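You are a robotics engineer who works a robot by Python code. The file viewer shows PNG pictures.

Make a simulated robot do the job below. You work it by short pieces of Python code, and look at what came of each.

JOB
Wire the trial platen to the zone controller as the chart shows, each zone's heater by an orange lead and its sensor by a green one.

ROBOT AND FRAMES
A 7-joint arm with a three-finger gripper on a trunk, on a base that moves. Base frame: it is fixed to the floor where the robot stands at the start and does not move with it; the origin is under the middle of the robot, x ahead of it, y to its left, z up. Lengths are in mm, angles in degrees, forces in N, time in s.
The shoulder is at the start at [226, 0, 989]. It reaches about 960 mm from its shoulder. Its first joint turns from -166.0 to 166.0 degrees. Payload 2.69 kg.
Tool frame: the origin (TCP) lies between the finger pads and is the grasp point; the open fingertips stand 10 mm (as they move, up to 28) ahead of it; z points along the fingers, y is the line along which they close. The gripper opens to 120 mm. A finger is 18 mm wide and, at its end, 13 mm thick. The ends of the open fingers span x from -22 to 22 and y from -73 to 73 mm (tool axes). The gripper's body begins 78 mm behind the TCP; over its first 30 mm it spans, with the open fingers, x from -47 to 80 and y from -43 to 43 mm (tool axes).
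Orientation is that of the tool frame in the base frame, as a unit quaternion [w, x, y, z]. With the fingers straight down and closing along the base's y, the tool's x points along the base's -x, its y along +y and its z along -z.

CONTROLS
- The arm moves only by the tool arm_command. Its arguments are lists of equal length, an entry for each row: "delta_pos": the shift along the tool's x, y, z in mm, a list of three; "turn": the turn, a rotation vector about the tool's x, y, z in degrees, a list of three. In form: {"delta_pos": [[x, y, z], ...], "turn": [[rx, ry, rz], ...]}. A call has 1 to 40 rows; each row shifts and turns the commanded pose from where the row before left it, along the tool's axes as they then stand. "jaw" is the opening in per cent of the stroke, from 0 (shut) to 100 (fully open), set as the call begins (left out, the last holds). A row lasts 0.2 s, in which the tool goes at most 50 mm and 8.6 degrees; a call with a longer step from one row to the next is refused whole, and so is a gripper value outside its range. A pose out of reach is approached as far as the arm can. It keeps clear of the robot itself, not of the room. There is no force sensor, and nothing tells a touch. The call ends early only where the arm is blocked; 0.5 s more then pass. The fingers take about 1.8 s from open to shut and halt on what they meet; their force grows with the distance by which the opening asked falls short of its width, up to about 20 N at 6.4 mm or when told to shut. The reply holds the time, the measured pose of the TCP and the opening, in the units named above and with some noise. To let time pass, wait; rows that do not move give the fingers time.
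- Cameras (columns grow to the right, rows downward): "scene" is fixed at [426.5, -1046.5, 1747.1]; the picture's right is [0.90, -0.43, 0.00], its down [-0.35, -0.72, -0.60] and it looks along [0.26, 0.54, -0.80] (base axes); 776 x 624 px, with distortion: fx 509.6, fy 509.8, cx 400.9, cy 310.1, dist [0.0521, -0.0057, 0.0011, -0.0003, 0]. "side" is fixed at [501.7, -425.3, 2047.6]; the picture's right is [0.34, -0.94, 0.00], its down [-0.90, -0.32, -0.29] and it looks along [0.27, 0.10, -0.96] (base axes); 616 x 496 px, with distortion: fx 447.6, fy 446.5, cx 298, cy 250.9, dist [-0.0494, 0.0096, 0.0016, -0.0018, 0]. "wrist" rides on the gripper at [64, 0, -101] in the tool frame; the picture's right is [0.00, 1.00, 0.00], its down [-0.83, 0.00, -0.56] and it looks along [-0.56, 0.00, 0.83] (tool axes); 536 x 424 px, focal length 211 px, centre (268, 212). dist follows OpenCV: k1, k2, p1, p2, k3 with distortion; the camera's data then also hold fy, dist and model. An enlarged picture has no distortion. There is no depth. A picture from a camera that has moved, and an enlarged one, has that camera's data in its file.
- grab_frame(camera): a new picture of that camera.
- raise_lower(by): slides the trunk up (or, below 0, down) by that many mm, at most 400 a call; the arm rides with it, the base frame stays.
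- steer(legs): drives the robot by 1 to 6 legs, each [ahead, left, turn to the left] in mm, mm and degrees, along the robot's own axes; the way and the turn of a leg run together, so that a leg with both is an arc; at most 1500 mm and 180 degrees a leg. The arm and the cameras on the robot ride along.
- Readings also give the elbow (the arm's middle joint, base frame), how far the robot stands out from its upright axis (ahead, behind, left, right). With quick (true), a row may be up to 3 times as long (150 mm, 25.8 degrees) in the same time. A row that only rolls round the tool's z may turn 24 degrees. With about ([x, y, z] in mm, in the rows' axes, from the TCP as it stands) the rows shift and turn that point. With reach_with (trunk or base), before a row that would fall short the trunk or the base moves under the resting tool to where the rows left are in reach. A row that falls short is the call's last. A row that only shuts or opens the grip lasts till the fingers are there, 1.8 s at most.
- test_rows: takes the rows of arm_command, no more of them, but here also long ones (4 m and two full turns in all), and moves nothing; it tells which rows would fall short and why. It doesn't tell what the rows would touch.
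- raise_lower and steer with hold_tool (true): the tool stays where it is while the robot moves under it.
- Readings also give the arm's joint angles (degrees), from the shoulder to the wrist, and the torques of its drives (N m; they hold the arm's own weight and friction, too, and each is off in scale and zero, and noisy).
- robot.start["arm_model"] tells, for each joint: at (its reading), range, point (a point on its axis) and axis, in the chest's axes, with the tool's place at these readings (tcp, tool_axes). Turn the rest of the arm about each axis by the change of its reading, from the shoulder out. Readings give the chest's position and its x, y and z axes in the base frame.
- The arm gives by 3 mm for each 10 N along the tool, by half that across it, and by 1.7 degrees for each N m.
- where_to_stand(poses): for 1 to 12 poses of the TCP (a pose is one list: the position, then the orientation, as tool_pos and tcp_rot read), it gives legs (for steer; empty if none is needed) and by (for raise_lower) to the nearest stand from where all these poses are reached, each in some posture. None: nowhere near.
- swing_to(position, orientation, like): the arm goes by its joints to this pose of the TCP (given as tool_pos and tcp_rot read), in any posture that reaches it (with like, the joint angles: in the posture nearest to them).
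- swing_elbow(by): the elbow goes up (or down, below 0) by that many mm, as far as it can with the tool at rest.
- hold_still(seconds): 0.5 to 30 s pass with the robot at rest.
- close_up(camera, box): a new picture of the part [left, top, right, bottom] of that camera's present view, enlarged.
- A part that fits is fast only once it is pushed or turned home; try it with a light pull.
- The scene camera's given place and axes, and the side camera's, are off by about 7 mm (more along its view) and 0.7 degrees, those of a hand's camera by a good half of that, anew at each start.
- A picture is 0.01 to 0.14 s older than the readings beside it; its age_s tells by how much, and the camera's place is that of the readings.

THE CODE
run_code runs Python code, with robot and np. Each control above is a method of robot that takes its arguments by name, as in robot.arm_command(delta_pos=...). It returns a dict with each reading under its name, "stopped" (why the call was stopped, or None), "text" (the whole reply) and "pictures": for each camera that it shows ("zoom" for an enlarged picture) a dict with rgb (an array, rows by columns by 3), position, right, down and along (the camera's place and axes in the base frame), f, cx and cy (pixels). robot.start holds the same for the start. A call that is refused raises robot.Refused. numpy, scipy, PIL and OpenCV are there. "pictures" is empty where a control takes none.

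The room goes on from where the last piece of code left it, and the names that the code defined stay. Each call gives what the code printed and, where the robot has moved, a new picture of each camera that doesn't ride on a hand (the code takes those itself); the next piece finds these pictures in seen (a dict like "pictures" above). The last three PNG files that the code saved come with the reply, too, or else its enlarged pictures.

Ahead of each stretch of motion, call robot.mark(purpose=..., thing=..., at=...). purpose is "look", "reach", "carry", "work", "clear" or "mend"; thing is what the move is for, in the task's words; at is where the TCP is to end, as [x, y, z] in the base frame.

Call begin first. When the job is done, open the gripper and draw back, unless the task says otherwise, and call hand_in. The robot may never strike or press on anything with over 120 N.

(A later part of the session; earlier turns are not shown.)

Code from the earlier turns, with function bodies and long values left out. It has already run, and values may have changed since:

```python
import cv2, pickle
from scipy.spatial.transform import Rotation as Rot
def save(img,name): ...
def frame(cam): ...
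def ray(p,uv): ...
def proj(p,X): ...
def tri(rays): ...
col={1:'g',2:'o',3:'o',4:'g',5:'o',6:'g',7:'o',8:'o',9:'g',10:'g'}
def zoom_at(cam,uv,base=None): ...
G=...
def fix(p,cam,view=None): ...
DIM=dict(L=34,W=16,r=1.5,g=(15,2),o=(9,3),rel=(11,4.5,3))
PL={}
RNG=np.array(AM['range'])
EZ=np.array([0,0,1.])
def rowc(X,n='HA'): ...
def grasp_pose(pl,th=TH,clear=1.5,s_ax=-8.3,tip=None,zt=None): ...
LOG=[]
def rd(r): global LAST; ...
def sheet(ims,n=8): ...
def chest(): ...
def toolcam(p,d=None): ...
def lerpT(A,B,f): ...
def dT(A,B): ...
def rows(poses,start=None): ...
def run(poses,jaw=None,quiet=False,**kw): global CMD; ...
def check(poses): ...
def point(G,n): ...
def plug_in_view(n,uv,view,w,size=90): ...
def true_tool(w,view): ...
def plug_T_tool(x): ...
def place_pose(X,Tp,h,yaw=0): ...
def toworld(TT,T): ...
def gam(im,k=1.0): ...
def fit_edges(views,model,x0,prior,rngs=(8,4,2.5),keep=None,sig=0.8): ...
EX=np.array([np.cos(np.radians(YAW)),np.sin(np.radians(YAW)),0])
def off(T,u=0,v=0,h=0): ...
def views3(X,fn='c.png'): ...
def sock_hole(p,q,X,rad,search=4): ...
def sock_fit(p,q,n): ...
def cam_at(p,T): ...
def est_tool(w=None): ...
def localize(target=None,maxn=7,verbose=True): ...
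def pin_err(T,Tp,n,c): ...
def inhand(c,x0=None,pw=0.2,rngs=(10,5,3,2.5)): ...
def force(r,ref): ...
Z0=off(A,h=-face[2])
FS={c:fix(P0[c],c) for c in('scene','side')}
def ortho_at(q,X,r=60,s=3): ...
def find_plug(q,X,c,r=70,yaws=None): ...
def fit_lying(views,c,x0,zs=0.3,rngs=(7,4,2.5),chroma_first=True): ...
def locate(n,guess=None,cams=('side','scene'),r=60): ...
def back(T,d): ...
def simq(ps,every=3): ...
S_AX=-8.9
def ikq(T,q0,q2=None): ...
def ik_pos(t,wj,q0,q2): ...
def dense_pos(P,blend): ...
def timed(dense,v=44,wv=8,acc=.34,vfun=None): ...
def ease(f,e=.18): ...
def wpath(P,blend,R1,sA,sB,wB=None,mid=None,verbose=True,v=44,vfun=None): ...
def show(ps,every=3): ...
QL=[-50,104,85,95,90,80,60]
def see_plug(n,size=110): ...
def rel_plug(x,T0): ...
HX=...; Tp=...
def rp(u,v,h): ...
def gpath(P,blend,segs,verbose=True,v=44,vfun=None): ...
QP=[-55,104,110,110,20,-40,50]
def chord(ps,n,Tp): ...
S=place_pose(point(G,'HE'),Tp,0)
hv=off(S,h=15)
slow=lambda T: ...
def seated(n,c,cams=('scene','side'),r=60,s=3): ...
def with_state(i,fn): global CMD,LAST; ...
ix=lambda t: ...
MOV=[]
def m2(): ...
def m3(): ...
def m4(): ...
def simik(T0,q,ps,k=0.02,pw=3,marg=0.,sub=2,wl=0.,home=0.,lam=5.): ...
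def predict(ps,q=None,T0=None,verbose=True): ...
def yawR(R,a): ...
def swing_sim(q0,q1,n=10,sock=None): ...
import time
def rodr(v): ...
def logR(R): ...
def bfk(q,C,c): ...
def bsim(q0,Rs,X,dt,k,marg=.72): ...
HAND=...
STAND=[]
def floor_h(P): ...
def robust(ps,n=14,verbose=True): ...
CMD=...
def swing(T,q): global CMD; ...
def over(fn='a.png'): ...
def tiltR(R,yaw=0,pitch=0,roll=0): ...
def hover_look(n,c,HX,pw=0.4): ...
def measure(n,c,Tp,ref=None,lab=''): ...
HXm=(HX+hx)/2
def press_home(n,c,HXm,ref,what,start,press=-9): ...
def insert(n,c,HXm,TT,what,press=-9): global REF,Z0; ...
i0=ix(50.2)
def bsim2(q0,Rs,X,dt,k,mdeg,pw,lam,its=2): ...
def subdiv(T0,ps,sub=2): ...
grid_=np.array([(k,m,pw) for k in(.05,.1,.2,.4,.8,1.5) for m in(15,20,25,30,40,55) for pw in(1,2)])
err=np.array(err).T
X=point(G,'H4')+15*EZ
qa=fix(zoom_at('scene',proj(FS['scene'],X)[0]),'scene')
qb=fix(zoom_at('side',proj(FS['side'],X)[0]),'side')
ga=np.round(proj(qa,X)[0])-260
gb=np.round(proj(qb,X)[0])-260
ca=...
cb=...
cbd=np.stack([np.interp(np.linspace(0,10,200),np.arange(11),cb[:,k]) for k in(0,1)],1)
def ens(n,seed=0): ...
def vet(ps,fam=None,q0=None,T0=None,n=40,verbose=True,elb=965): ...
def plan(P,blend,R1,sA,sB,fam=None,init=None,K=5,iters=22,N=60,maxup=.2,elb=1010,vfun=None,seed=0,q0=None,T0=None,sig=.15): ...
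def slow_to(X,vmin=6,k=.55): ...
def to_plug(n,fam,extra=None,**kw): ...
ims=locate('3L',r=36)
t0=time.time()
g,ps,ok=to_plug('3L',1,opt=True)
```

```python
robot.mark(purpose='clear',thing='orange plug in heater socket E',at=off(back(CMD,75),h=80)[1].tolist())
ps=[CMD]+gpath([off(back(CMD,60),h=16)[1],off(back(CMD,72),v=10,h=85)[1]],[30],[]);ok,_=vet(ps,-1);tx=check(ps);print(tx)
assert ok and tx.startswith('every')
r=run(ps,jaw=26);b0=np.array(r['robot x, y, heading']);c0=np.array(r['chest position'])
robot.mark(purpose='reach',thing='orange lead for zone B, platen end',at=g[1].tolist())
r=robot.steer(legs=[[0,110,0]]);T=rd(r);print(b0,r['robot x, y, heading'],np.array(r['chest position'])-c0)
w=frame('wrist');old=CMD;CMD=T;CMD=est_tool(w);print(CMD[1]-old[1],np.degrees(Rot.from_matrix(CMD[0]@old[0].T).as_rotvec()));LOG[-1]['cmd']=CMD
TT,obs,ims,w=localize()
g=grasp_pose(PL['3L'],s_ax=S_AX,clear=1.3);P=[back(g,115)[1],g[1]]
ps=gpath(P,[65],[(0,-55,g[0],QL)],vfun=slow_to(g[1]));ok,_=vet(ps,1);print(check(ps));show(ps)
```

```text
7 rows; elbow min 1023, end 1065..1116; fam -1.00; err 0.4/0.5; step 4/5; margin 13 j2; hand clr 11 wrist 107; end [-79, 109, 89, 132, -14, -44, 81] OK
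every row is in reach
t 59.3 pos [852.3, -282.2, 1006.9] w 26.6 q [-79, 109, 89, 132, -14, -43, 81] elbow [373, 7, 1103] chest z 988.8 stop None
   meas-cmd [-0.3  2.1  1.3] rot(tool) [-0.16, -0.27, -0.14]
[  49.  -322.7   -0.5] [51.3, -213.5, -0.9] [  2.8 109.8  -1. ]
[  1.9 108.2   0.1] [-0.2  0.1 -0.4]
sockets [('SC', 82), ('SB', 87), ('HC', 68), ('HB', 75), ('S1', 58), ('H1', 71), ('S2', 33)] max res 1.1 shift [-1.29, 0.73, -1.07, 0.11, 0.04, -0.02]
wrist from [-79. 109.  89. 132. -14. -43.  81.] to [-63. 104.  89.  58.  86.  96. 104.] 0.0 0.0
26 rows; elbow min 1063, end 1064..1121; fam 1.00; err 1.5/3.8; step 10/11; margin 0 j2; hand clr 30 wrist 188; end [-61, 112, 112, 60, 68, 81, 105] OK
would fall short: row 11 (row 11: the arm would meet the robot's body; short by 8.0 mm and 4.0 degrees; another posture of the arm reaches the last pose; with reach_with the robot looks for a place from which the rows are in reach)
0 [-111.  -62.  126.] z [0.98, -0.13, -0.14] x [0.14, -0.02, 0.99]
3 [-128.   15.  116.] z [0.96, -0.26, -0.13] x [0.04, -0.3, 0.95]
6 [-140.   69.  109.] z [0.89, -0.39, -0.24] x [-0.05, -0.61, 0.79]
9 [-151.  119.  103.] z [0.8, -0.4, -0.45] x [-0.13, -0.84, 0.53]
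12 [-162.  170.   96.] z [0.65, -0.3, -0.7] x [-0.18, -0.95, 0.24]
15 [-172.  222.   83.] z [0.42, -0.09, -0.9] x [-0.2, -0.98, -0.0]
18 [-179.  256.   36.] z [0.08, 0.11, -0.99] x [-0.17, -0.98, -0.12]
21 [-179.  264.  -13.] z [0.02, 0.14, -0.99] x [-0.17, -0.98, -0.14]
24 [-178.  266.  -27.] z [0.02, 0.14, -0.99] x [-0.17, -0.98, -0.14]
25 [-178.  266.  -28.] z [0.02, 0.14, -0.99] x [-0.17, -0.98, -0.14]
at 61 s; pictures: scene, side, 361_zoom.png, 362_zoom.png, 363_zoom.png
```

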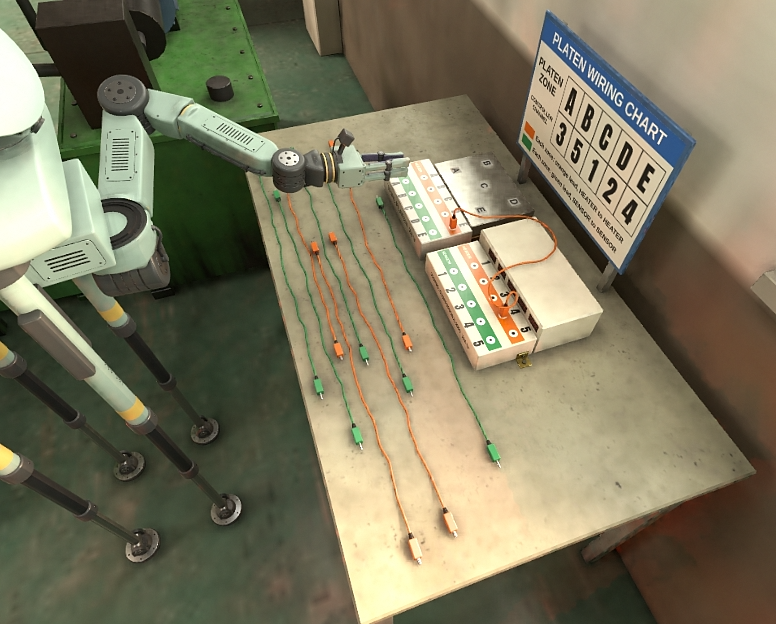

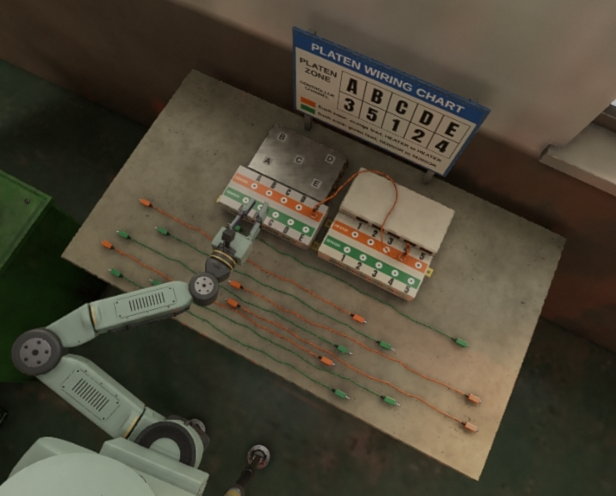

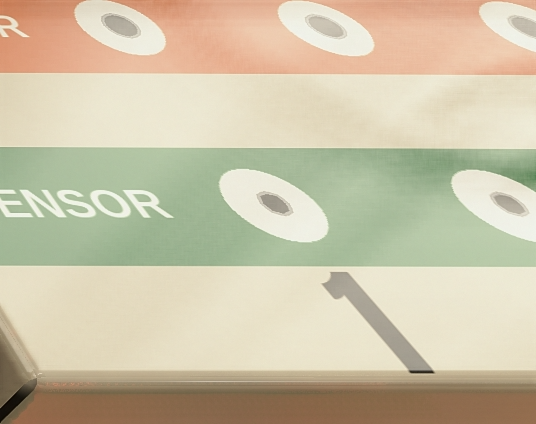

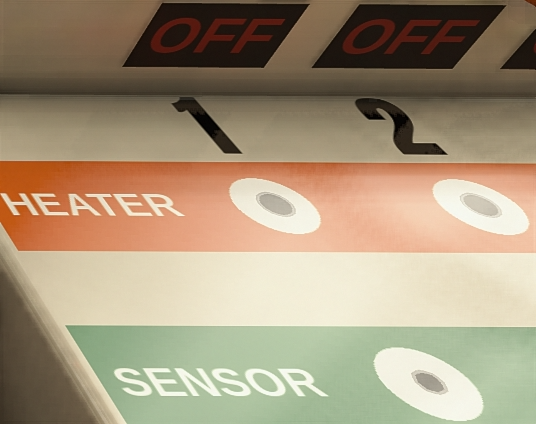

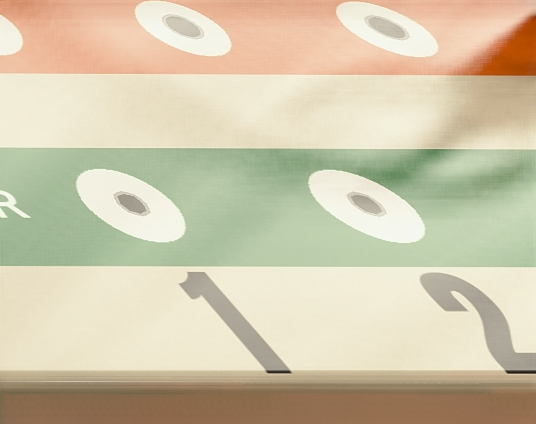

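```python
import inspect
src=None
Q2ALLOW=[5]
def plan(P,blend,R1,sA,sB,fam=None,init=None,K=5,iters=22,N=60,maxup=.2,elb=1005,vfun=None,seed=0,q0=None,T0=None,sig=.15,q2max=114):
    T0=T0 or CMD;q0=np.array(LAST['joint angles'] if q0 is None else q0)
    Xd,s,key=dense_pos([T0[1]]+list(P),blend);s0,s1=sA,s[-1]-sB
    ss=np.unique(np.r_[np.linspace(0,s0,max(2,int(s0/25)+1)),np.linspace(s0,s1,50),np.linspace(s1,s[-1],max(2,int(sB/25)+1))])
    from scipy.interpolate import CubicSpline
    kn=np.linspace(0,1,K+2);rv=Rot.from_matrix(R1@T0[0].T).as_rotvec()
    def orient(par,sv):
        f=np.clip((sv-s0)/(s1-s0),0,1);fe=np.array([ease(x) for x in f]);Bm=CubicSpline(kn,np.eye(K+2),bc_type='natural')(fe)[:,1:-1]
        return rodr(np.einsum('sk,nkj->nsj',Bm,par.reshape(-1,K,3)))@(rodr(fe[:,None]*rv)@T0[0])
    X=np.stack([np.interp(ss,s,Xd[:,k]) for k in range(3)],1);M=5
    def cost(par,sd):
        n=len(par);Rs=orient(par,ss);ang=np.degrees(np.linalg.norm(logR(Rs[:,1:]@Rs[:,:-1].transpose(0,1,3,2)),axis=-1))
        dt=np.concatenate([np.zeros((n,1)),np.maximum(np.diff(ss)/44,ang/8)],1);c=dt.sum(1)*.3+ang.sum(1)*.03+.005*(ang**2).sum(1)
        cl=floor_h(np.einsum('nsij,pj->nspi',Rs,HAND)+X[None,:,None]).min(2);mid_=(ss>s0+10)&(ss<s1-10)
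        c+=.5*np.clip(22-cl[:,mid_],0,None).max(1)+30*np.clip(Rs[:,:,2,2]-maxup,0,None).max(1)
        kw,dq=ens(M,sd);kw={k:np.tile(v,n) for k,v in kw.items()};dq=np.tile(dq*2,(n,1));dtm=np.repeat(dt,M,0)
        Q,E,PT=bsim2(q0+dq,np.repeat(Rs,M,0),X,dtm,**kw);ez=PT[:,:,3,2];mg=np.minimum(Q-RNG[:,0],RNG[:,1]-Q);mg[...,1]+=20
        sp=(np.abs(np.diff(Q,axis=1)).max(2)/np.maximum(dtm[:,1:],.15)).max(1)
        cc=.15*np.clip(min(elb,ez[0,0]-6)-ez.min(1),0,None)+.05*np.clip(elb+45-ez[:,-1],0,None)+.3*np.clip(14-mg.min((1,2)),0,None)+.5*np.clip(E[:,1:].max(1)-5,0,60)+.25*np.clip(sp-16,0,None)+.3*np.clip(75-floor_h(PT[:,:,5]).min(1),0,None)
        ex=np.clip(Q[:,:,1]-q2max,0,None);cc+=.7*ex.max(1)+.7*ex.mean(1)
        if fam: cc+=.5*np.clip(8-fam*Q[:,-1,5],0,None)+(fam*Q[:,-1,5]<0)*15
        cc=cc.reshape(n,M);return c+.5*cc.max(1)+.5*cc.mean(1)
    mu=np.zeros(3*K)
    if isinstance(init,list) and isinstance(init[0],tuple):
        ar=[s[np.argmin(np.linalg.norm(Xd-T[1],axis=1))] for T in init];Rb=orient(mu[None],np.array(ar))[0]
        d=logR(np.array([T[0] for T in init])@Rb.transpose(0,2,1));fe=np.array([ease(x) for x in np.clip((np.array(ar)-s0)/(s1-s0),0,1)])
        Bm=CubicSpline(kn,np.eye(K+2),bc_type='natural')(fe)[:,1:-1];mu=np.linalg.lstsq(np.vstack([Bm,.05*np.eye(K)]),np.vstack([d,np.zeros((K,3))]),rcond=None)[0].ravel()
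    elif init is not None: mu=np.radians(np.array(init,float)).ravel()
    rs=np.random.RandomState(seed);Cv=np.kron(np.exp(-.5*(np.subtract.outer(np.arange(K),np.arange(K))/1.2)**2)+1e-3*np.eye(K),np.eye(3))*sig**2
    for it in range(iters):
        par=mu+rs.randn(N,3*K)@np.linalg.cholesky(Cv+1e-7*np.eye(3*K)).T;par[0]=mu;c=cost(par,it);o=np.argsort(c)[:N//5]
        if it==0: c0=c[0]
        d=par[o]-mu;Cv=.7*Cv+.3*d.T@d/len(o);mu=par[o].mean(0)
    print('plan cost',round(c0,1),'->',round(cost(mu[None],99)[0],1),'offsets',np.round(np.degrees(mu)).reshape(K,3).astype(int).tolist())
    sv=np.unique(np.r_[s,np.linspace(s0,s1,120)]);Rs=orient(mu[None],sv)[0];Xs=np.stack([np.interp(sv,s,Xd[:,k]) for k in range(3)],1)
    return timed(list(zip(Rs,Xs)),vfun=vfun)
ps=plan(P,[65],g[0],0,55,1,init=ps,vfun=slow_to(g[1]));ok,_=vet(ps,1);tx=check(ps);print(tx);show(ps)
```

```text
plan cost 20.8 -> 14.9 offsets [[2, -26, 7], [-2, -31, -5], [-11, -26, -17], [-14, -16, -14], [-18, -9, -9]]
27 rows; elbow min 991, end 1064..1108; fam 1.00; err 0.7/0.8; step 13/14; margin 7 j2; hand clr 30 wrist 142; end [-62, 109, 106, 60, 73, 84, 104] OK
every row is in reach
0 [-111.  -62.  126.] z [0.98, -0.14, -0.13] x [0.13, -0.02, 0.99]
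3 [-126.    5.  117.] z [0.99, -0.15, 0.07] x [-0.11, -0.28, 0.95]
6 [-137.   55.  111.] z [0.91, -0.41, -0.07] x [-0.17, -0.51, 0.85]
9 [-147.  101.  105.] z [0.72, -0.62, -0.32] x [-0.21, -0.63, 0.74]
12 [-158.  155.   98.] z [0.51, -0.55, -0.66] x [-0.14, -0.81, 0.57]
15 [-171.  213.   87.] z [0.27, -0.36, -0.9] x [-0.15, -0.93, 0.33]
18 [-177.  244.   62.] z [0.09, -0.0, -1.0] x [-0.15, -0.99, -0.01]
21 [-179.  263.   -4.] z [0.02, 0.14, -0.99] x [-0.17, -0.98, -0.14]
24 [-178.  266.  -24.] z [0.02, 0.14, -0.99] x [-0.17, -0.98, -0.14]
26 [-178.  266.  -28.] z [0.02, 0.14, -0.99] x [-0.17, -0.98, -0.14]
at 61 s; pictures: scene, side
```

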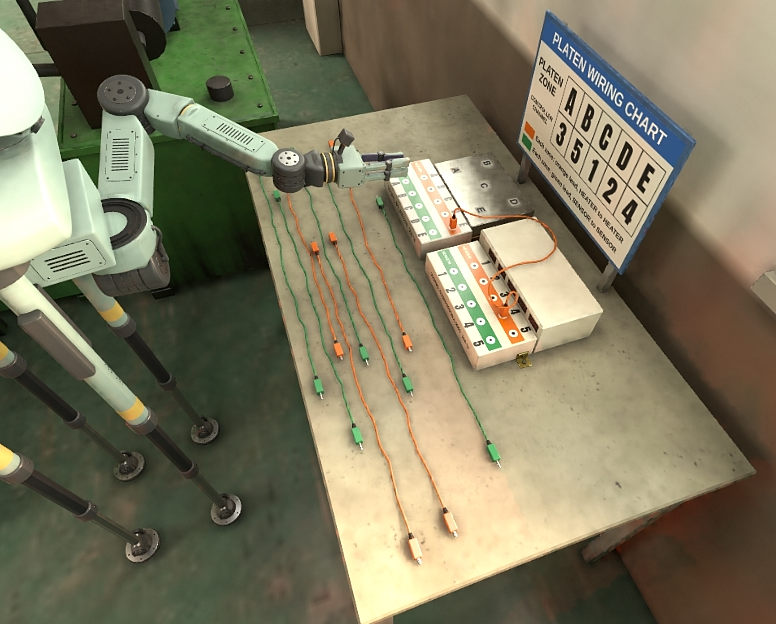

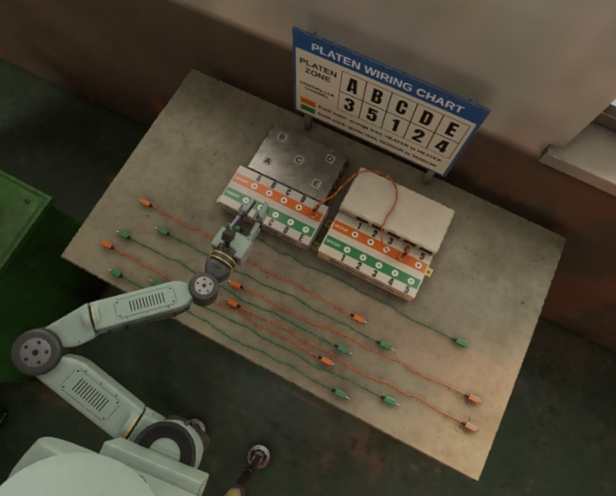

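```python
def grip(n):
    global HX,Tp
    c=col[int(n[:-1])];x,T0,im,w=see_plug(n,90);hx=rel_plug(x,T0);print('rel',np.round(hx,2).tolist())
    if not(abs(hx[1])<2.6 and -2.0<hx[0]<0.1 and -1.2<hx[2]<1.5 and abs(hx[5])<4):
        if abs(hx[1])>6 or abs(hx[0])>8 or abs(hx[2])>6 or abs(hx[5])>12: save(sheet([im,w['rgb']]),'a.png');raise RuntimeError('plug not where expected')
        d=np.array([hx[0]+.8,hx[1],hx[2]-.3]);Rn=yawR(CMD[0],-hx[5]) if abs(hx[5])>2 else CMD[0];print('correct',d)
        T=(Rn,CMD[1]+CMD[0]@d);run([lerpT(CMD,T,.6),T],quiet=True)
        x,T0,im,w=see_plug(n,90);hx=rel_plug(x,T0);print('rel',np.round(hx,2).tolist())
    r=run([CMD],jaw=0)
    HX,Tp,im2,p=inhand(c,[hx[0]-.3,-.1,hx[2]+.2,0,hx[4],0]);save(sheet([im,im2,cv2.resize(w['rgb'],None,fx=1.2,fy=1.2)]),'a.png')
    if not 12.5<r['gripper_width']<15.5: raise RuntimeError('odd width')
assert ok and tx.startswith('every')
r=run(ps);grip('3L')
```

```text
t 66.5 pos [831.6, 172.5, 851.5] w 26.6 q [-62, 108, 106, 59, 74, 84, 104] elbow [468, 75, 1095] chest z 987.3 stop None
   meas-cmd [ 0.2 -0.1  2.1] rot(tool) [-0.12, -0.21, -0.03]
3L seen [832.6, 183.5, 825.8, 80.4] vs fixed [-0.9, -1.3, 1.2, 0.1] 0.21 256 tool-cmd [0.1 0.  1.7]
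rel [0.94, 0.73, 0.2, 0.08, 0.12, -0.02]
correct [ 1.7  0.7 -0.1]
3L seen [832.7, 184.6, 825.6, 80.5] vs fixed [-0.8, -0.2, 1.0, 0.1] 0.18 257 tool-cmd [0.1 2.9 1.4]
rel [0.97, -0.47, -0.05, 0.06, 0.21, 0.0]
t 68.1 pos [831.2, 171.5, 850.4] w 14.0 q [-62, 108, 106, 60, 74, 84, 104] elbow [467, 74, 1093] chest z 987.9 stop None
   meas-cmd [0.8 0.5 1.1] rot(tool) [-0.22, -0.28, -0.18]
in hand [-0.74, -0.1, 1.03, -0.01, 0.24, 0.21] 0.09 49
at 68 s; pictures: scene, side, a.png
```

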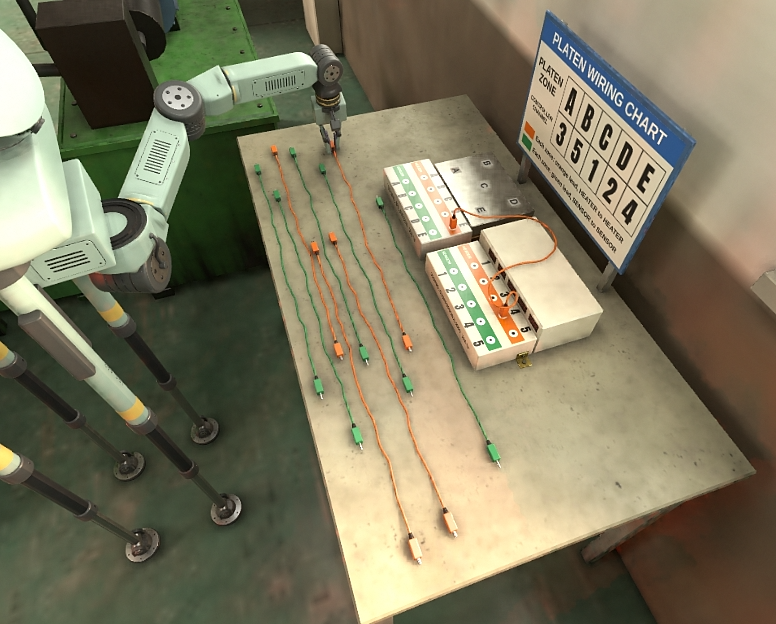

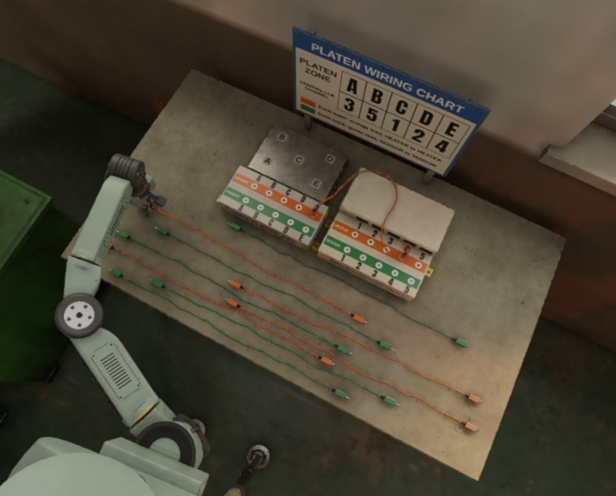

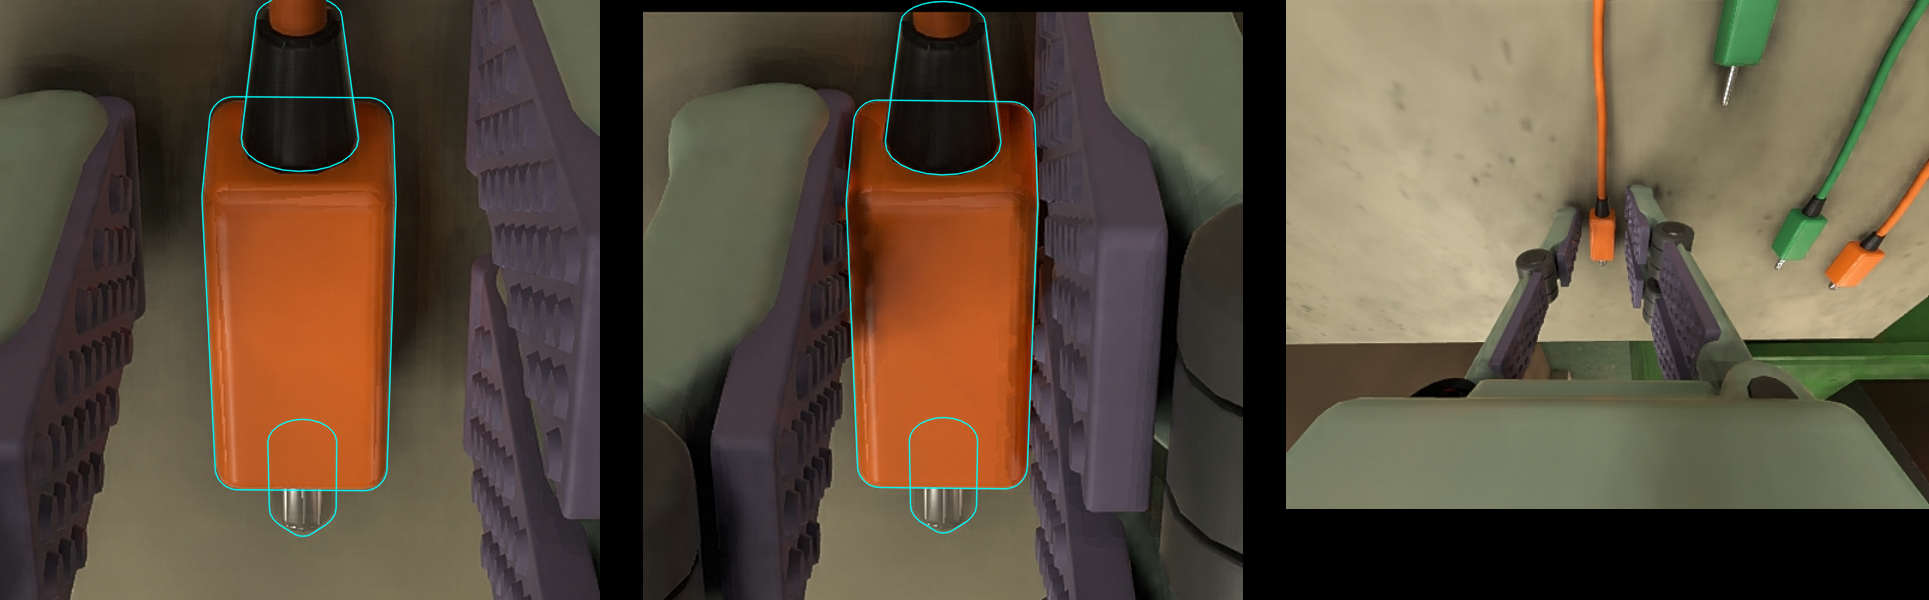

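```python
BIAS=np.array([.16,0,-.3,0,0,0])
def to_socket(n,via,blend,fam=-1,sA=35,sB=60,h=None,opt=True,last=(-3,-3),yaw=0,**kw):
    global S,hv
    c='o' if n[0]=='H' else 'g';S=place_pose(point(G,n),plug_T_tool(HX+BIAS),0,yaw);h=h or DIM[c][0]+6.5;hv=off(S,h=h)
    P=list(via(S))+[off(S,last[0],last[1],h+9)[1],hv[1]];bl=list(blend)+[8];vf=slow_to(hv[1],7,.6)
    f0=np.sign(LAST['joint angles'][5])
    ps=gpath(P,bl,[(sA,-sB,S[0],QP if f0!=fam else None)],vfun=vf,verbose=False);ok,_=vet(ps,fam)
    if opt or not ok or not check(ps).startswith('every'):
        ps=plan(P,bl,S[0],sA,sB,fam,init=ps,vfun=vf,**kw);ok,_=vet(ps,fam)
    ps=ps+[hv,hv];tx=check(ps);print(tx)
    return ps,ok and tx.startswith('every')
ps,ok=to_socket('HA',lambda S:[CMD[1]+[0,-10,120],rp(-150,70,215),off(S,-65,-55,75)[1]],[60,90,45],sB=75);show(ps)
```

```text
28 rows; elbow min 772, end 772..1109; fam -0.65; err 2.4/15.4; step 17/29; margin 0 j2; hand clr 22 wrist 120; end [-69, 109, 109, 112, 12, -33, 56] BAD
plan cost 31.8 -> 14.7 offsets [[-22, -9, -14], [-19, -21, -19], [-9, -26, -21], [1, -28, -12], [2, -33, -2]]
29 rows; elbow min 1000, end 1020..1066; fam -1.00; err 1.0/1.9; step 15/17; margin 9 j2; hand clr 22 wrist 120; end [-71, 102, 103, 112, 5, -32, 71] OK
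every row is in reach
0 [-179.  263.  -14.] z [0.02, 0.14, -0.99] x [-0.17, -0.98, -0.14]
3 [-177.  252.   67.] z [0.12, -0.11, -0.99] x [-0.19, -0.98, 0.09]
6 [-174.  230.  104.] z [0.26, -0.47, -0.84] x [-0.23, -0.88, 0.42]
9 [-166.  177.  143.] z [0.51, -0.64, -0.58] x [-0.26, -0.75, 0.61]
12 [-151.   92.  187.] z [0.75, -0.59, -0.3] x [-0.2, -0.64, 0.75]
15 [-134.   39.  180.] z [0.9, -0.43, 0.01] x [-0.23, -0.48, 0.85]
18 [-114.   -5.  147.] z [0.96, -0.24, 0.16] x [-0.21, -0.23, 0.95]
21 [-82. -41.  99.] z [0.98, -0.14, -0.13] x [0.13, -0.02, 0.99]
24 [-35.  -9.  58.] z [0.98, -0.13, -0.14] x [0.14, -0.02, 0.99]
27 [-26.  -1.  46.] z [0.98, -0.13, -0.14] x [0.14, -0.02, 0.99]
30 [-26.  -0.  44.] z [0.98, -0.13, -0.14] x [0.14, -0.02, 0.99]
at 68 s; pictures: scene, side
```

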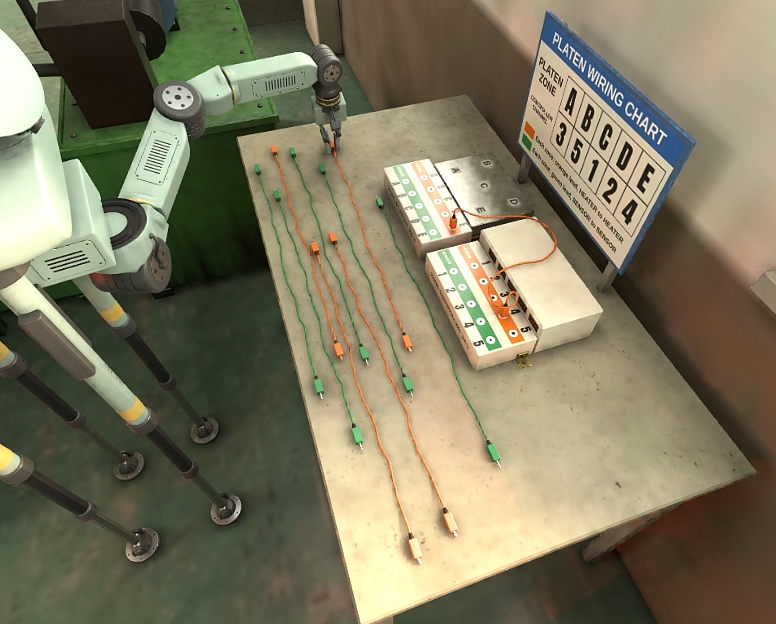

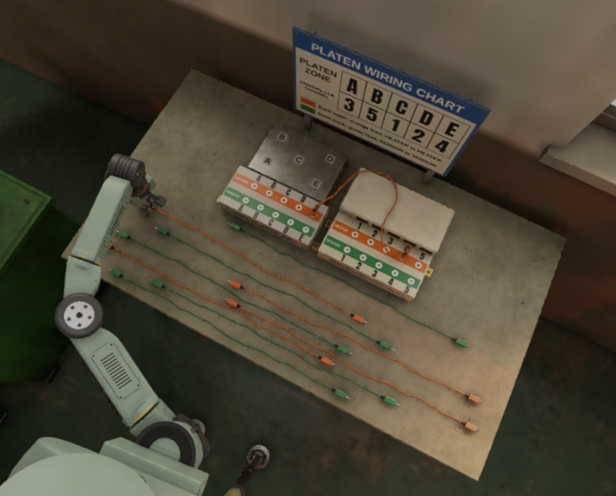

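```python
def probe(ps,qe):
    """the robot's own solver: does joint 7 end where my model says? (a roll to 25 deg short of either end must be in reach)"""
    pp=list(ps)
    while len(pp)>38:
        d=[max(dT(pp[i-1],pp[i+1])[0]/44,dT(pp[i-1],pp[i+1])[1]/8) for i in range(1,len(pp)-1)];pp.pop(1+int(np.argmin(d)))
    dp,tn=rows(pp);a=(-147-qe[6]) if qe[6]>0 else (147-qe[6])
    return robot.test_rows(delta_pos=dp+[[0,0,0]]*2,turn=tn+[[0,0,float(a/2)]]*2)['text']
def go(ps,fam,jaw=None,**kw):
    ok,qe=vet(ps,fam,verbose=False,**kw);tx=probe(ps,qe)
    if not(ok and tx.startswith('every')): print(ok,tx);raise RuntimeError('path not cleared')
    return run(ps,jaw=jaw)
robot.mark(purpose='carry',thing='orange lead to platen zone A heater socket',at=S[1].tolist())
r=go(ps,-1);TT,hx,b=hover_look('HA','o',HX)
```

```text
t 74.4 pos [944.9, -111.7, 922.2] w 14.4 q [-72, 100, 102, 112, 4, -31, 75] elbow [420, 113, 1044] chest z 989.3 stop None
   meas-cmd [-1.7  0.5  0.3] rot(tool) [-0.07, -0.04, 0.06]
sockets [('SA', 88), ('HA', 51), ('SC', 89), ('HC', 88), ('SD', 65), ('HD', 79)] max res 0.5 shift [-0.47, 1.03, -1.66, 0.04, -0.03, -0.09]
in hand [-1.19, -0.1, 1.8, -0.04, 0.32, 0.68] 0.42 45
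tip (grasp fit) [-1.76, 1.4, 4.27] tip (new fit) [-1.03, 1.59, 3.72] tool-cmd [-1.8  1.7 -2. ]
at 74 s; pictures: scene, side, a.png
```

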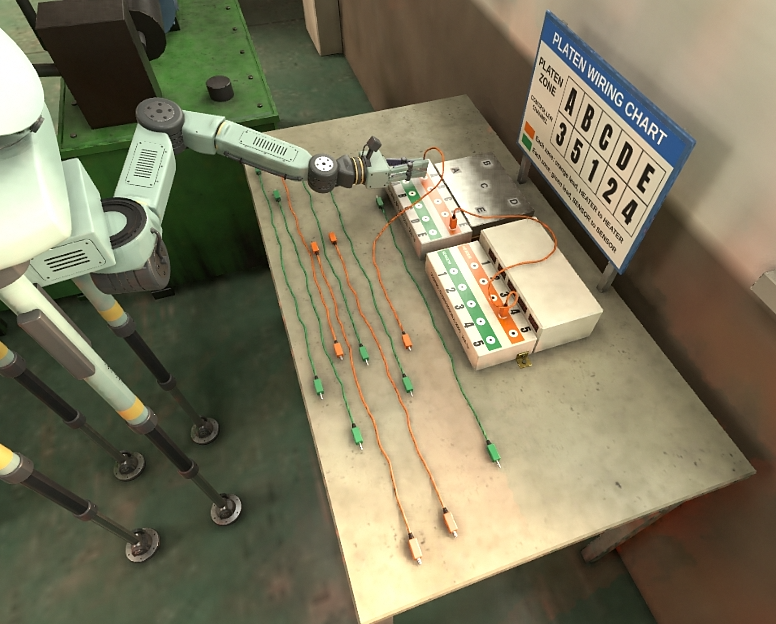

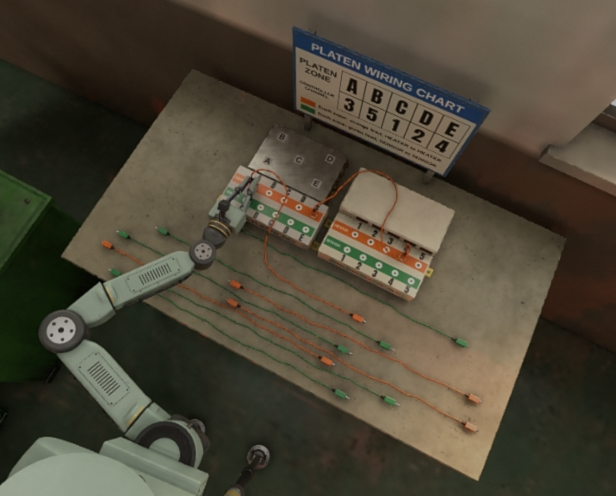

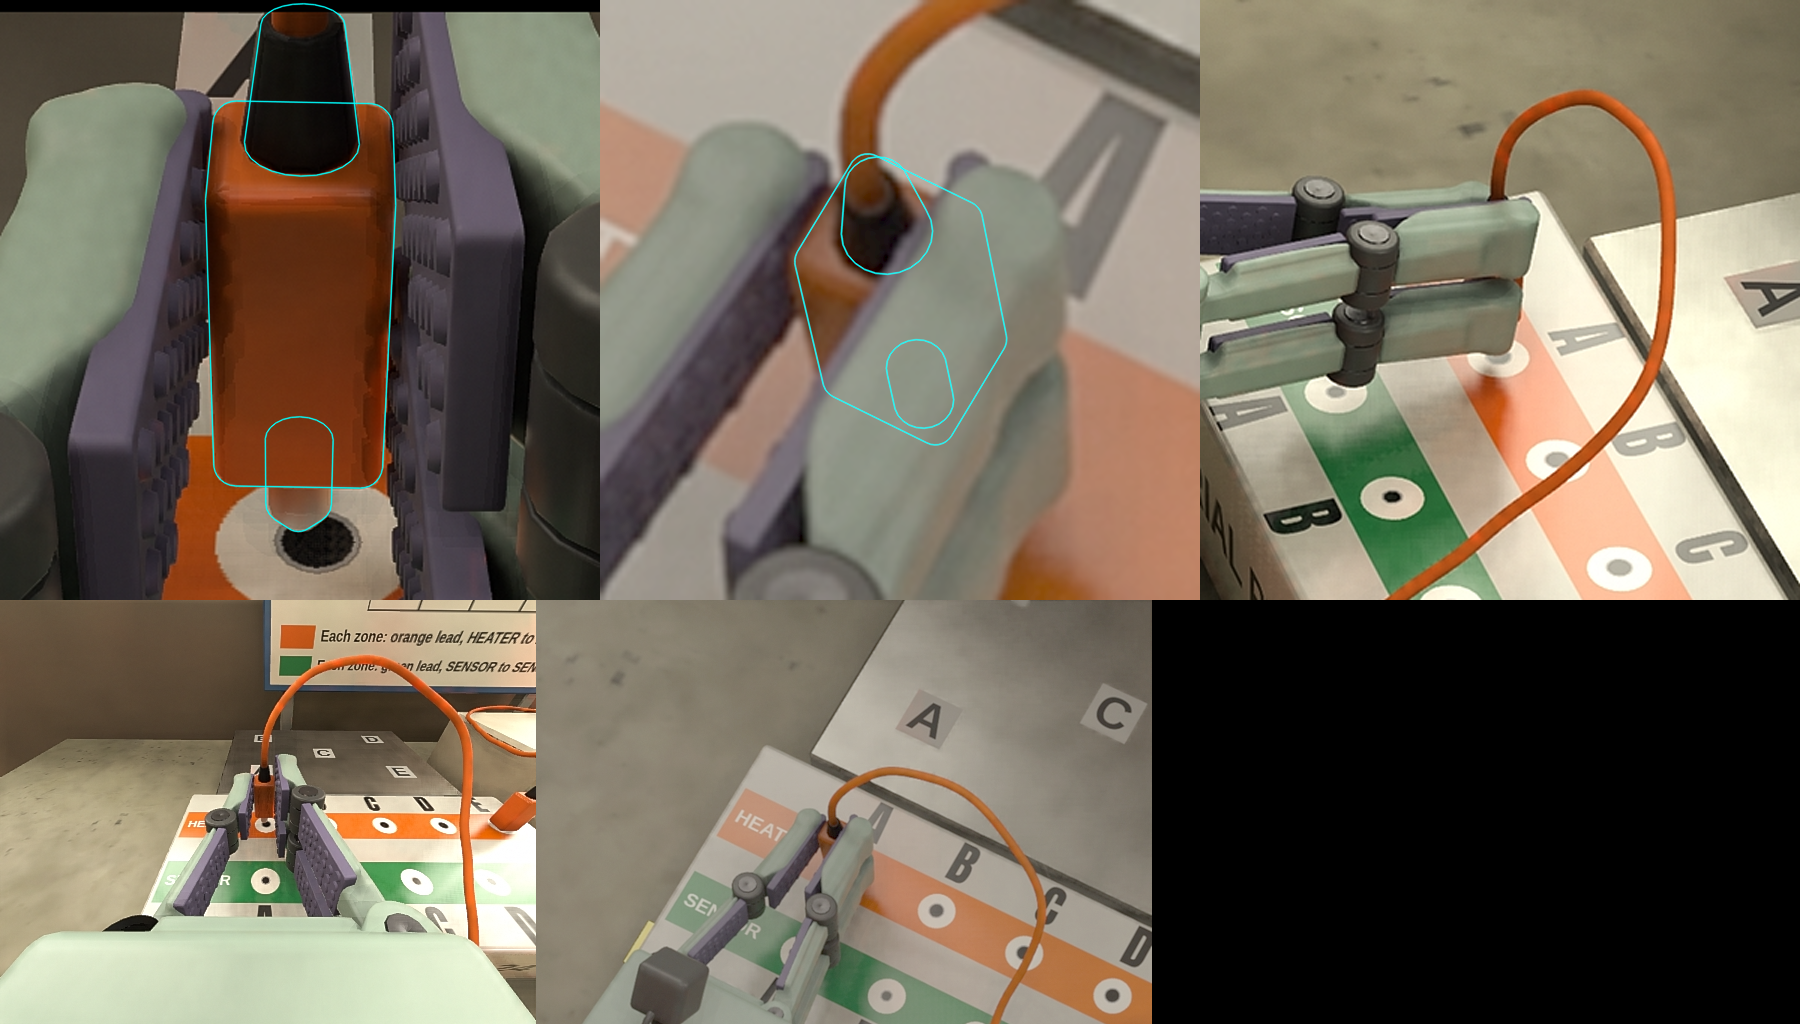

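```python
def mix(HX,hx):
    m=HX+BIAS;m[5]=(HX[5]+hx[5])/2
    # keep the depth from the grasp; take any shift across the line of sight from the new picture
    n=np.array([.87,0,.49]);m[:3]+=n*((hx[:3]-HX[:3])@n);return m
HXm=mix(HX,hx);ok=insert('HA','o',HXm,TT,'orange plug in heater socket A')
ims=locate('3R',r=40);save(sheet(ims),'b.png')
```

```text
entered tip [0.48, -0.07, -3.12] face [0.44, -0.13, 6.88] n 5 F [-3.9  0.3  4. ]
in hand [-0.66, -0.1, 0.81, 0.0, 0.24, 0.23] 0.26 49
pressed tip [0.48, 0.06, -10.26] face [0.37, -0.01, -0.26] n 5 F [ 1.5  1.6 11.6]
pulled tip [0.38, 0.04, -9.97] face [0.42, -0.02, 0.03] n 5 F [ 1.1  1.9 -5.8]
HOLDS
3R score 1.49 [717.2, -514.8, 824.6, 260.6] row [-197.9 -430.3] 0.24 147
at 78 s; pictures: scene, side, b.png
```

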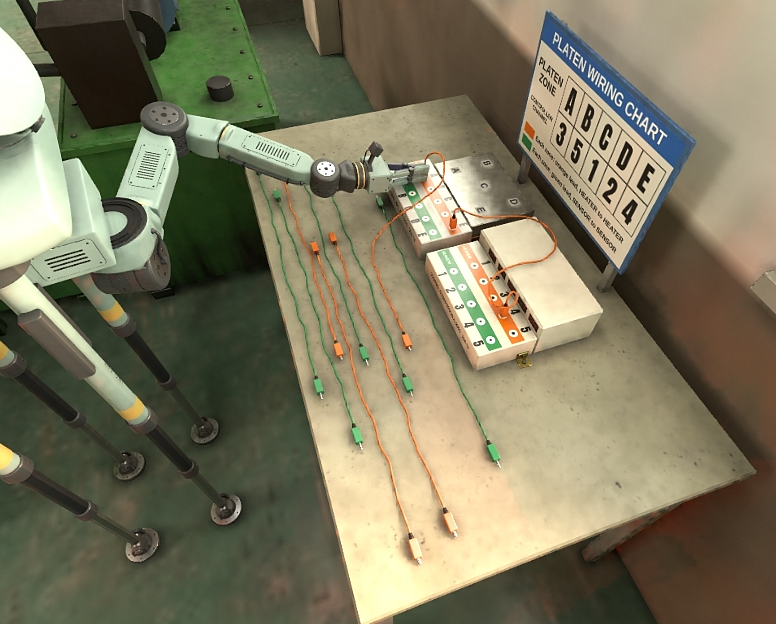

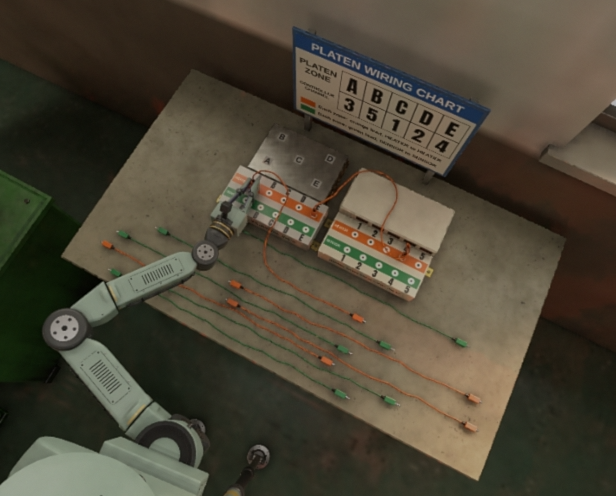

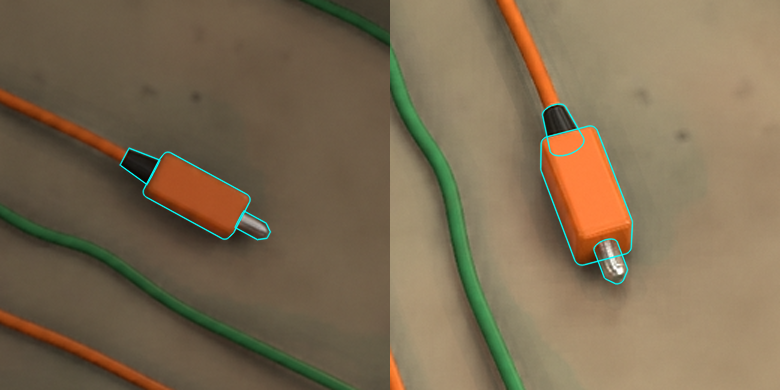

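```python
BIAS=np.array([.25,0,-.45,0,0,0])
def to_plug(n,fam,extra=None,lift=85,out=15,opt=True,top_h=120,**kw):
    g=grasp_pose(PL[n],s_ax=S_AX,clear=kw.pop('clear',1.0));A=off(back(CMD,62),h=16)[1];top=back(g,top_h)[1];d=top-A;d[2]=0;L=np.linalg.norm(d)
    B=A+d*min(.3,45/L)-out*EX;B[2]=max(top[2],A[2]+lift)
    P=[A,B]+list(extra or [])+[top,g[1]];bl=[28,60]+[80]*len(extra or [])+[65];vf=slow_to(g[1])
    f0=np.sign(LAST['joint angles'][5])
    ps=gpath(P,bl,[(48,-55,g[0],QL if (fam>0 and f0<0) else None)],vfun=vf,verbose=False)
    ok,_=vet(ps,fam)
    if opt or not ok or not check(ps).startswith('every'):
        ps=plan(P,bl,g[0],48,55,fam,init=ps,vfun=vf,**kw);ok,_=vet(ps,fam)
    return g,[CMD]+ps+[g],ok
g,ps,ok=to_plug('3R',-1,opt=False);show(ps,4)
robot.mark(purpose='reach',thing='orange lead for zone A, controller end',at=g[1].tolist())
r=go(ps,-1,jaw=26);grip('3R')
```

```text
26 rows; elbow min 1033, end 1035..1059; fam -1.00; err 1.5/2.5; step 15/16; margin 0 j2; hand clr 12 wrist 109; end [-20, 97, 83, 98, -101, -89, 20] OK
0 [-24.  -2.  32.] z [0.98, -0.13, -0.14] x [0.14, -0.02, 0.99]
4 [-103.  -31.  111.] z [0.97, -0.07, -0.22] x [0.23, 0.06, 0.97]
8 [-133. -132.  129.] z [0.83, 0.11, -0.55] x [0.47, 0.4, 0.78]
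12 [-158. -237.  114.] z [0.54, 0.14, -0.83] x [0.52, 0.72, 0.45]
16 [-183. -342.   99.] z [0.19, 0.01, -0.98] x [0.35, 0.93, 0.08]
20 [-197. -413.    9.] z [-0.02, -0.14, -0.99] x [0.16, 0.98, -0.14]
24 [-198. -417.  -24.] z [-0.02, -0.14, -0.99] x [0.16, 0.98, -0.14]
27 [-198. -418.  -29.] z [-0.02, -0.14, -0.99] x [0.16, 0.98, -0.14]
t 84.1 pos [718.6, -503.0, 850.7] w 25.8 q [-20, 94, 80, 98, -98, -92, 19] elbow [626, -128, 1024] chest z 990.2 stop None
   meas-cmd [-0.6 -0.3  1.6] rot(tool) [-0.05, 0.44, 0.02]
3R seen [715.8, -516.1, 825.7, 260.8] vs fixed [-1.4, -1.3, 1.1, 0.2] 0.29 254 tool-cmd [-0.7 -0.8  1.5]
rel [-1.25, -0.61, 0.01, 0.03, -0.27, -0.27]
t 85.1 pos [720.8, -501.5, 851.1] w 13.9 q [-20, 94, 80, 98, -98, -92, 20] elbow [626, -128, 1023] chest z 990.0 stop None
   meas-cmd [1.6 1.2 2. ] rot(tool) [-0.25, -0.03, 0.03]
in hand [-2.61, -0.1, 0.96, -0.03, -0.25, 0.46] 0.12 48
at 85 s; pictures: scene, side, a.png
```

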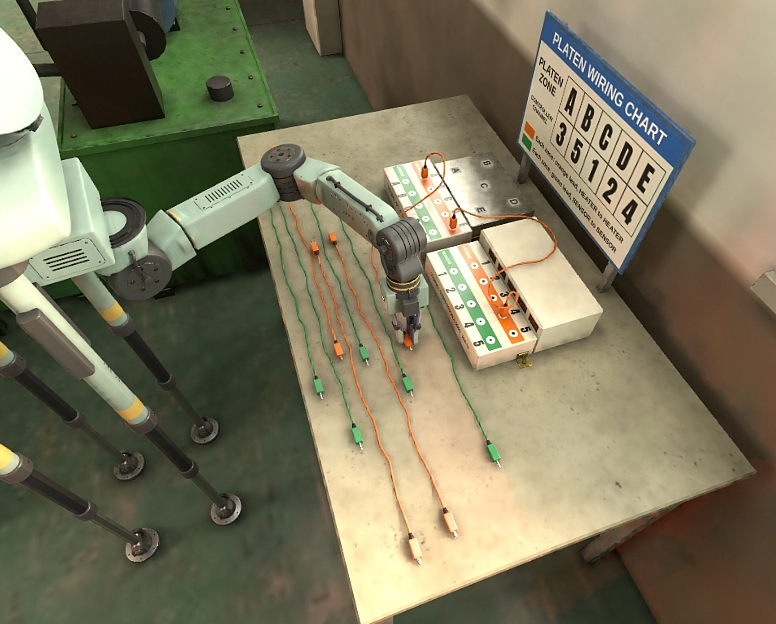

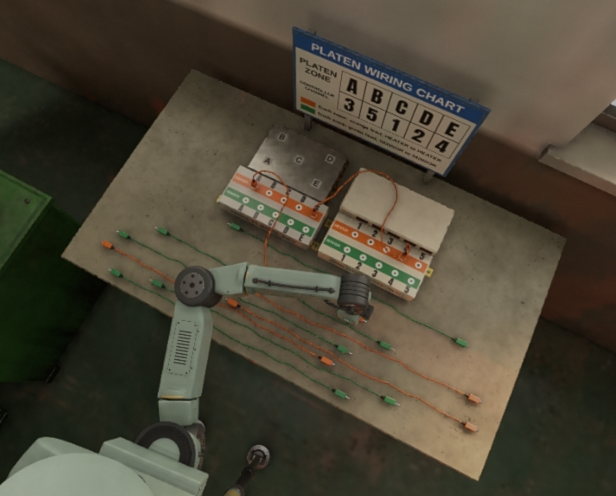

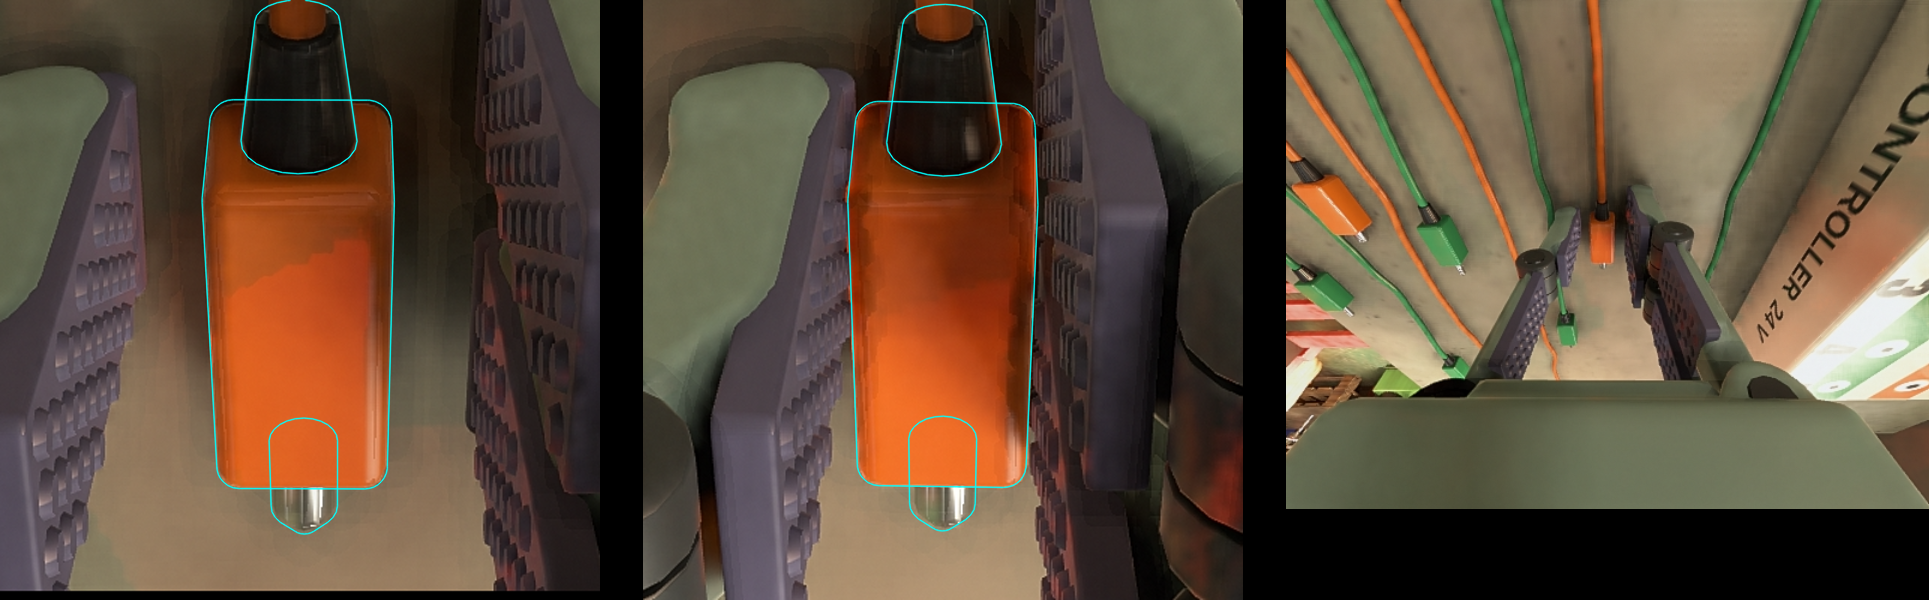

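```python
via=lambda S:[CMD[1]+[0,10,130],rp(-110,-270,440),rp(130,-200,475),rp(160,-340,260),off(S,120,10,100)[1],off(S,-48,0,72)[1],off(S,-46,0,18)[1]]
def drape(n,first,via,blend,last,pitch_mid=0,k_rot=2,tail=None,**kw):
    global S,hv
    S=place_pose(point(G,n),plug_T_tool(HX+BIAS),0);h=DIM['o'][0]+6.5;hv=off(S,h=h)
    P=list(via(S))+[off(S,*last)[1],hv[1]];vf=tail or slow_to(hv[1],8,.5)
    ps=gpath(P,blend,[(35,('k',k_rot),S[0],None)],vfun=vf,verbose=False);ok,_=vet(ps,-1);print('chord',round(chord(ps,first,Tp)))
    return P,ps,ok,vf
P,ps,ok,vf=drape('H3','HA',via,[60,130,110,90,70,35,14,5],(-8,0,17));print(check(ps))
def trace(ps,q0=None,T0=None,every=2):
    Rs,X=subdiv(T0 or CMD,ps,2);Q,E,PT=bsim2(np.array(LAST['joint angles'] if q0 is None else q0),Rs[None],X,np.full((1,len(X)),.5),.2,30,2,5)
    for i in range(0,len(ps),every): print(i,np.round(rowc(ps[i][1])),np.round(Q[0,2*i+1]).astype(int).tolist(),round(PT[0,2*i+1,3,2]))
trace(ps,every=3)
```

```text
44 rows; elbow min 833, end 839..945; fam -1.00; err 0.5/2.9; step 10/10; margin 0 j2; hand clr 24 wrist 119; end [-19, 75, 85, 109, 3, -83, 100] BAD
chord 494
every row is in reach
0 [-198. -417.  -14.] [-20, 95, 79, 97, -99, -93, 20] 1029
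3 [-197. -406.   88.] [-18, 107, 74, 94, -102, -101, 27] 1104
6 [-184. -385.  157.] [-18, 117, 74, 96, -95, -105, 42] 1160
9 [-167. -358.  224.] [-22, 122, 70, 100, -83, -105, 59] 1189
12 [-149. -331.  291.] [-29, 122, 64, 107, -68, -102, 78] 1193
15 [-129. -303.  356.] [-37, 117, 57, 111, -54, -92, 100] 1169
18 [ -57. -258.  437.] [-36, 112, 53, 97, -49, -77, 124] 1147
21 [  63. -222.  462.] [-24, 111, 55, 68, -47, -64, 140] 1140
24 [ 142. -258.  386.] [-14, 105, 60, 58, -38, -55, 139] 1101
27 [ 151. -327.  277.] [-11, 96, 66, 66, -24, -56, 125] 1042
30 [ 113. -386.  170.] [-11, 86, 72, 80, -11, -64, 113] 978
33 [   7. -412.  114.] [-16, 80, 77, 103, -4, -80, 107] 934
36 [ -72. -417.   79.] [-19, 76, 81, 117, 1, -91, 103] 908
39 [ -46. -417.   46.] [-19, 74, 84, 112, 4, -86, 101] 895
42 [ -27. -417.   46.] [-19, 74, 84, 109, 4, -83, 101] 897
at 85 s; pictures: scene, side
```

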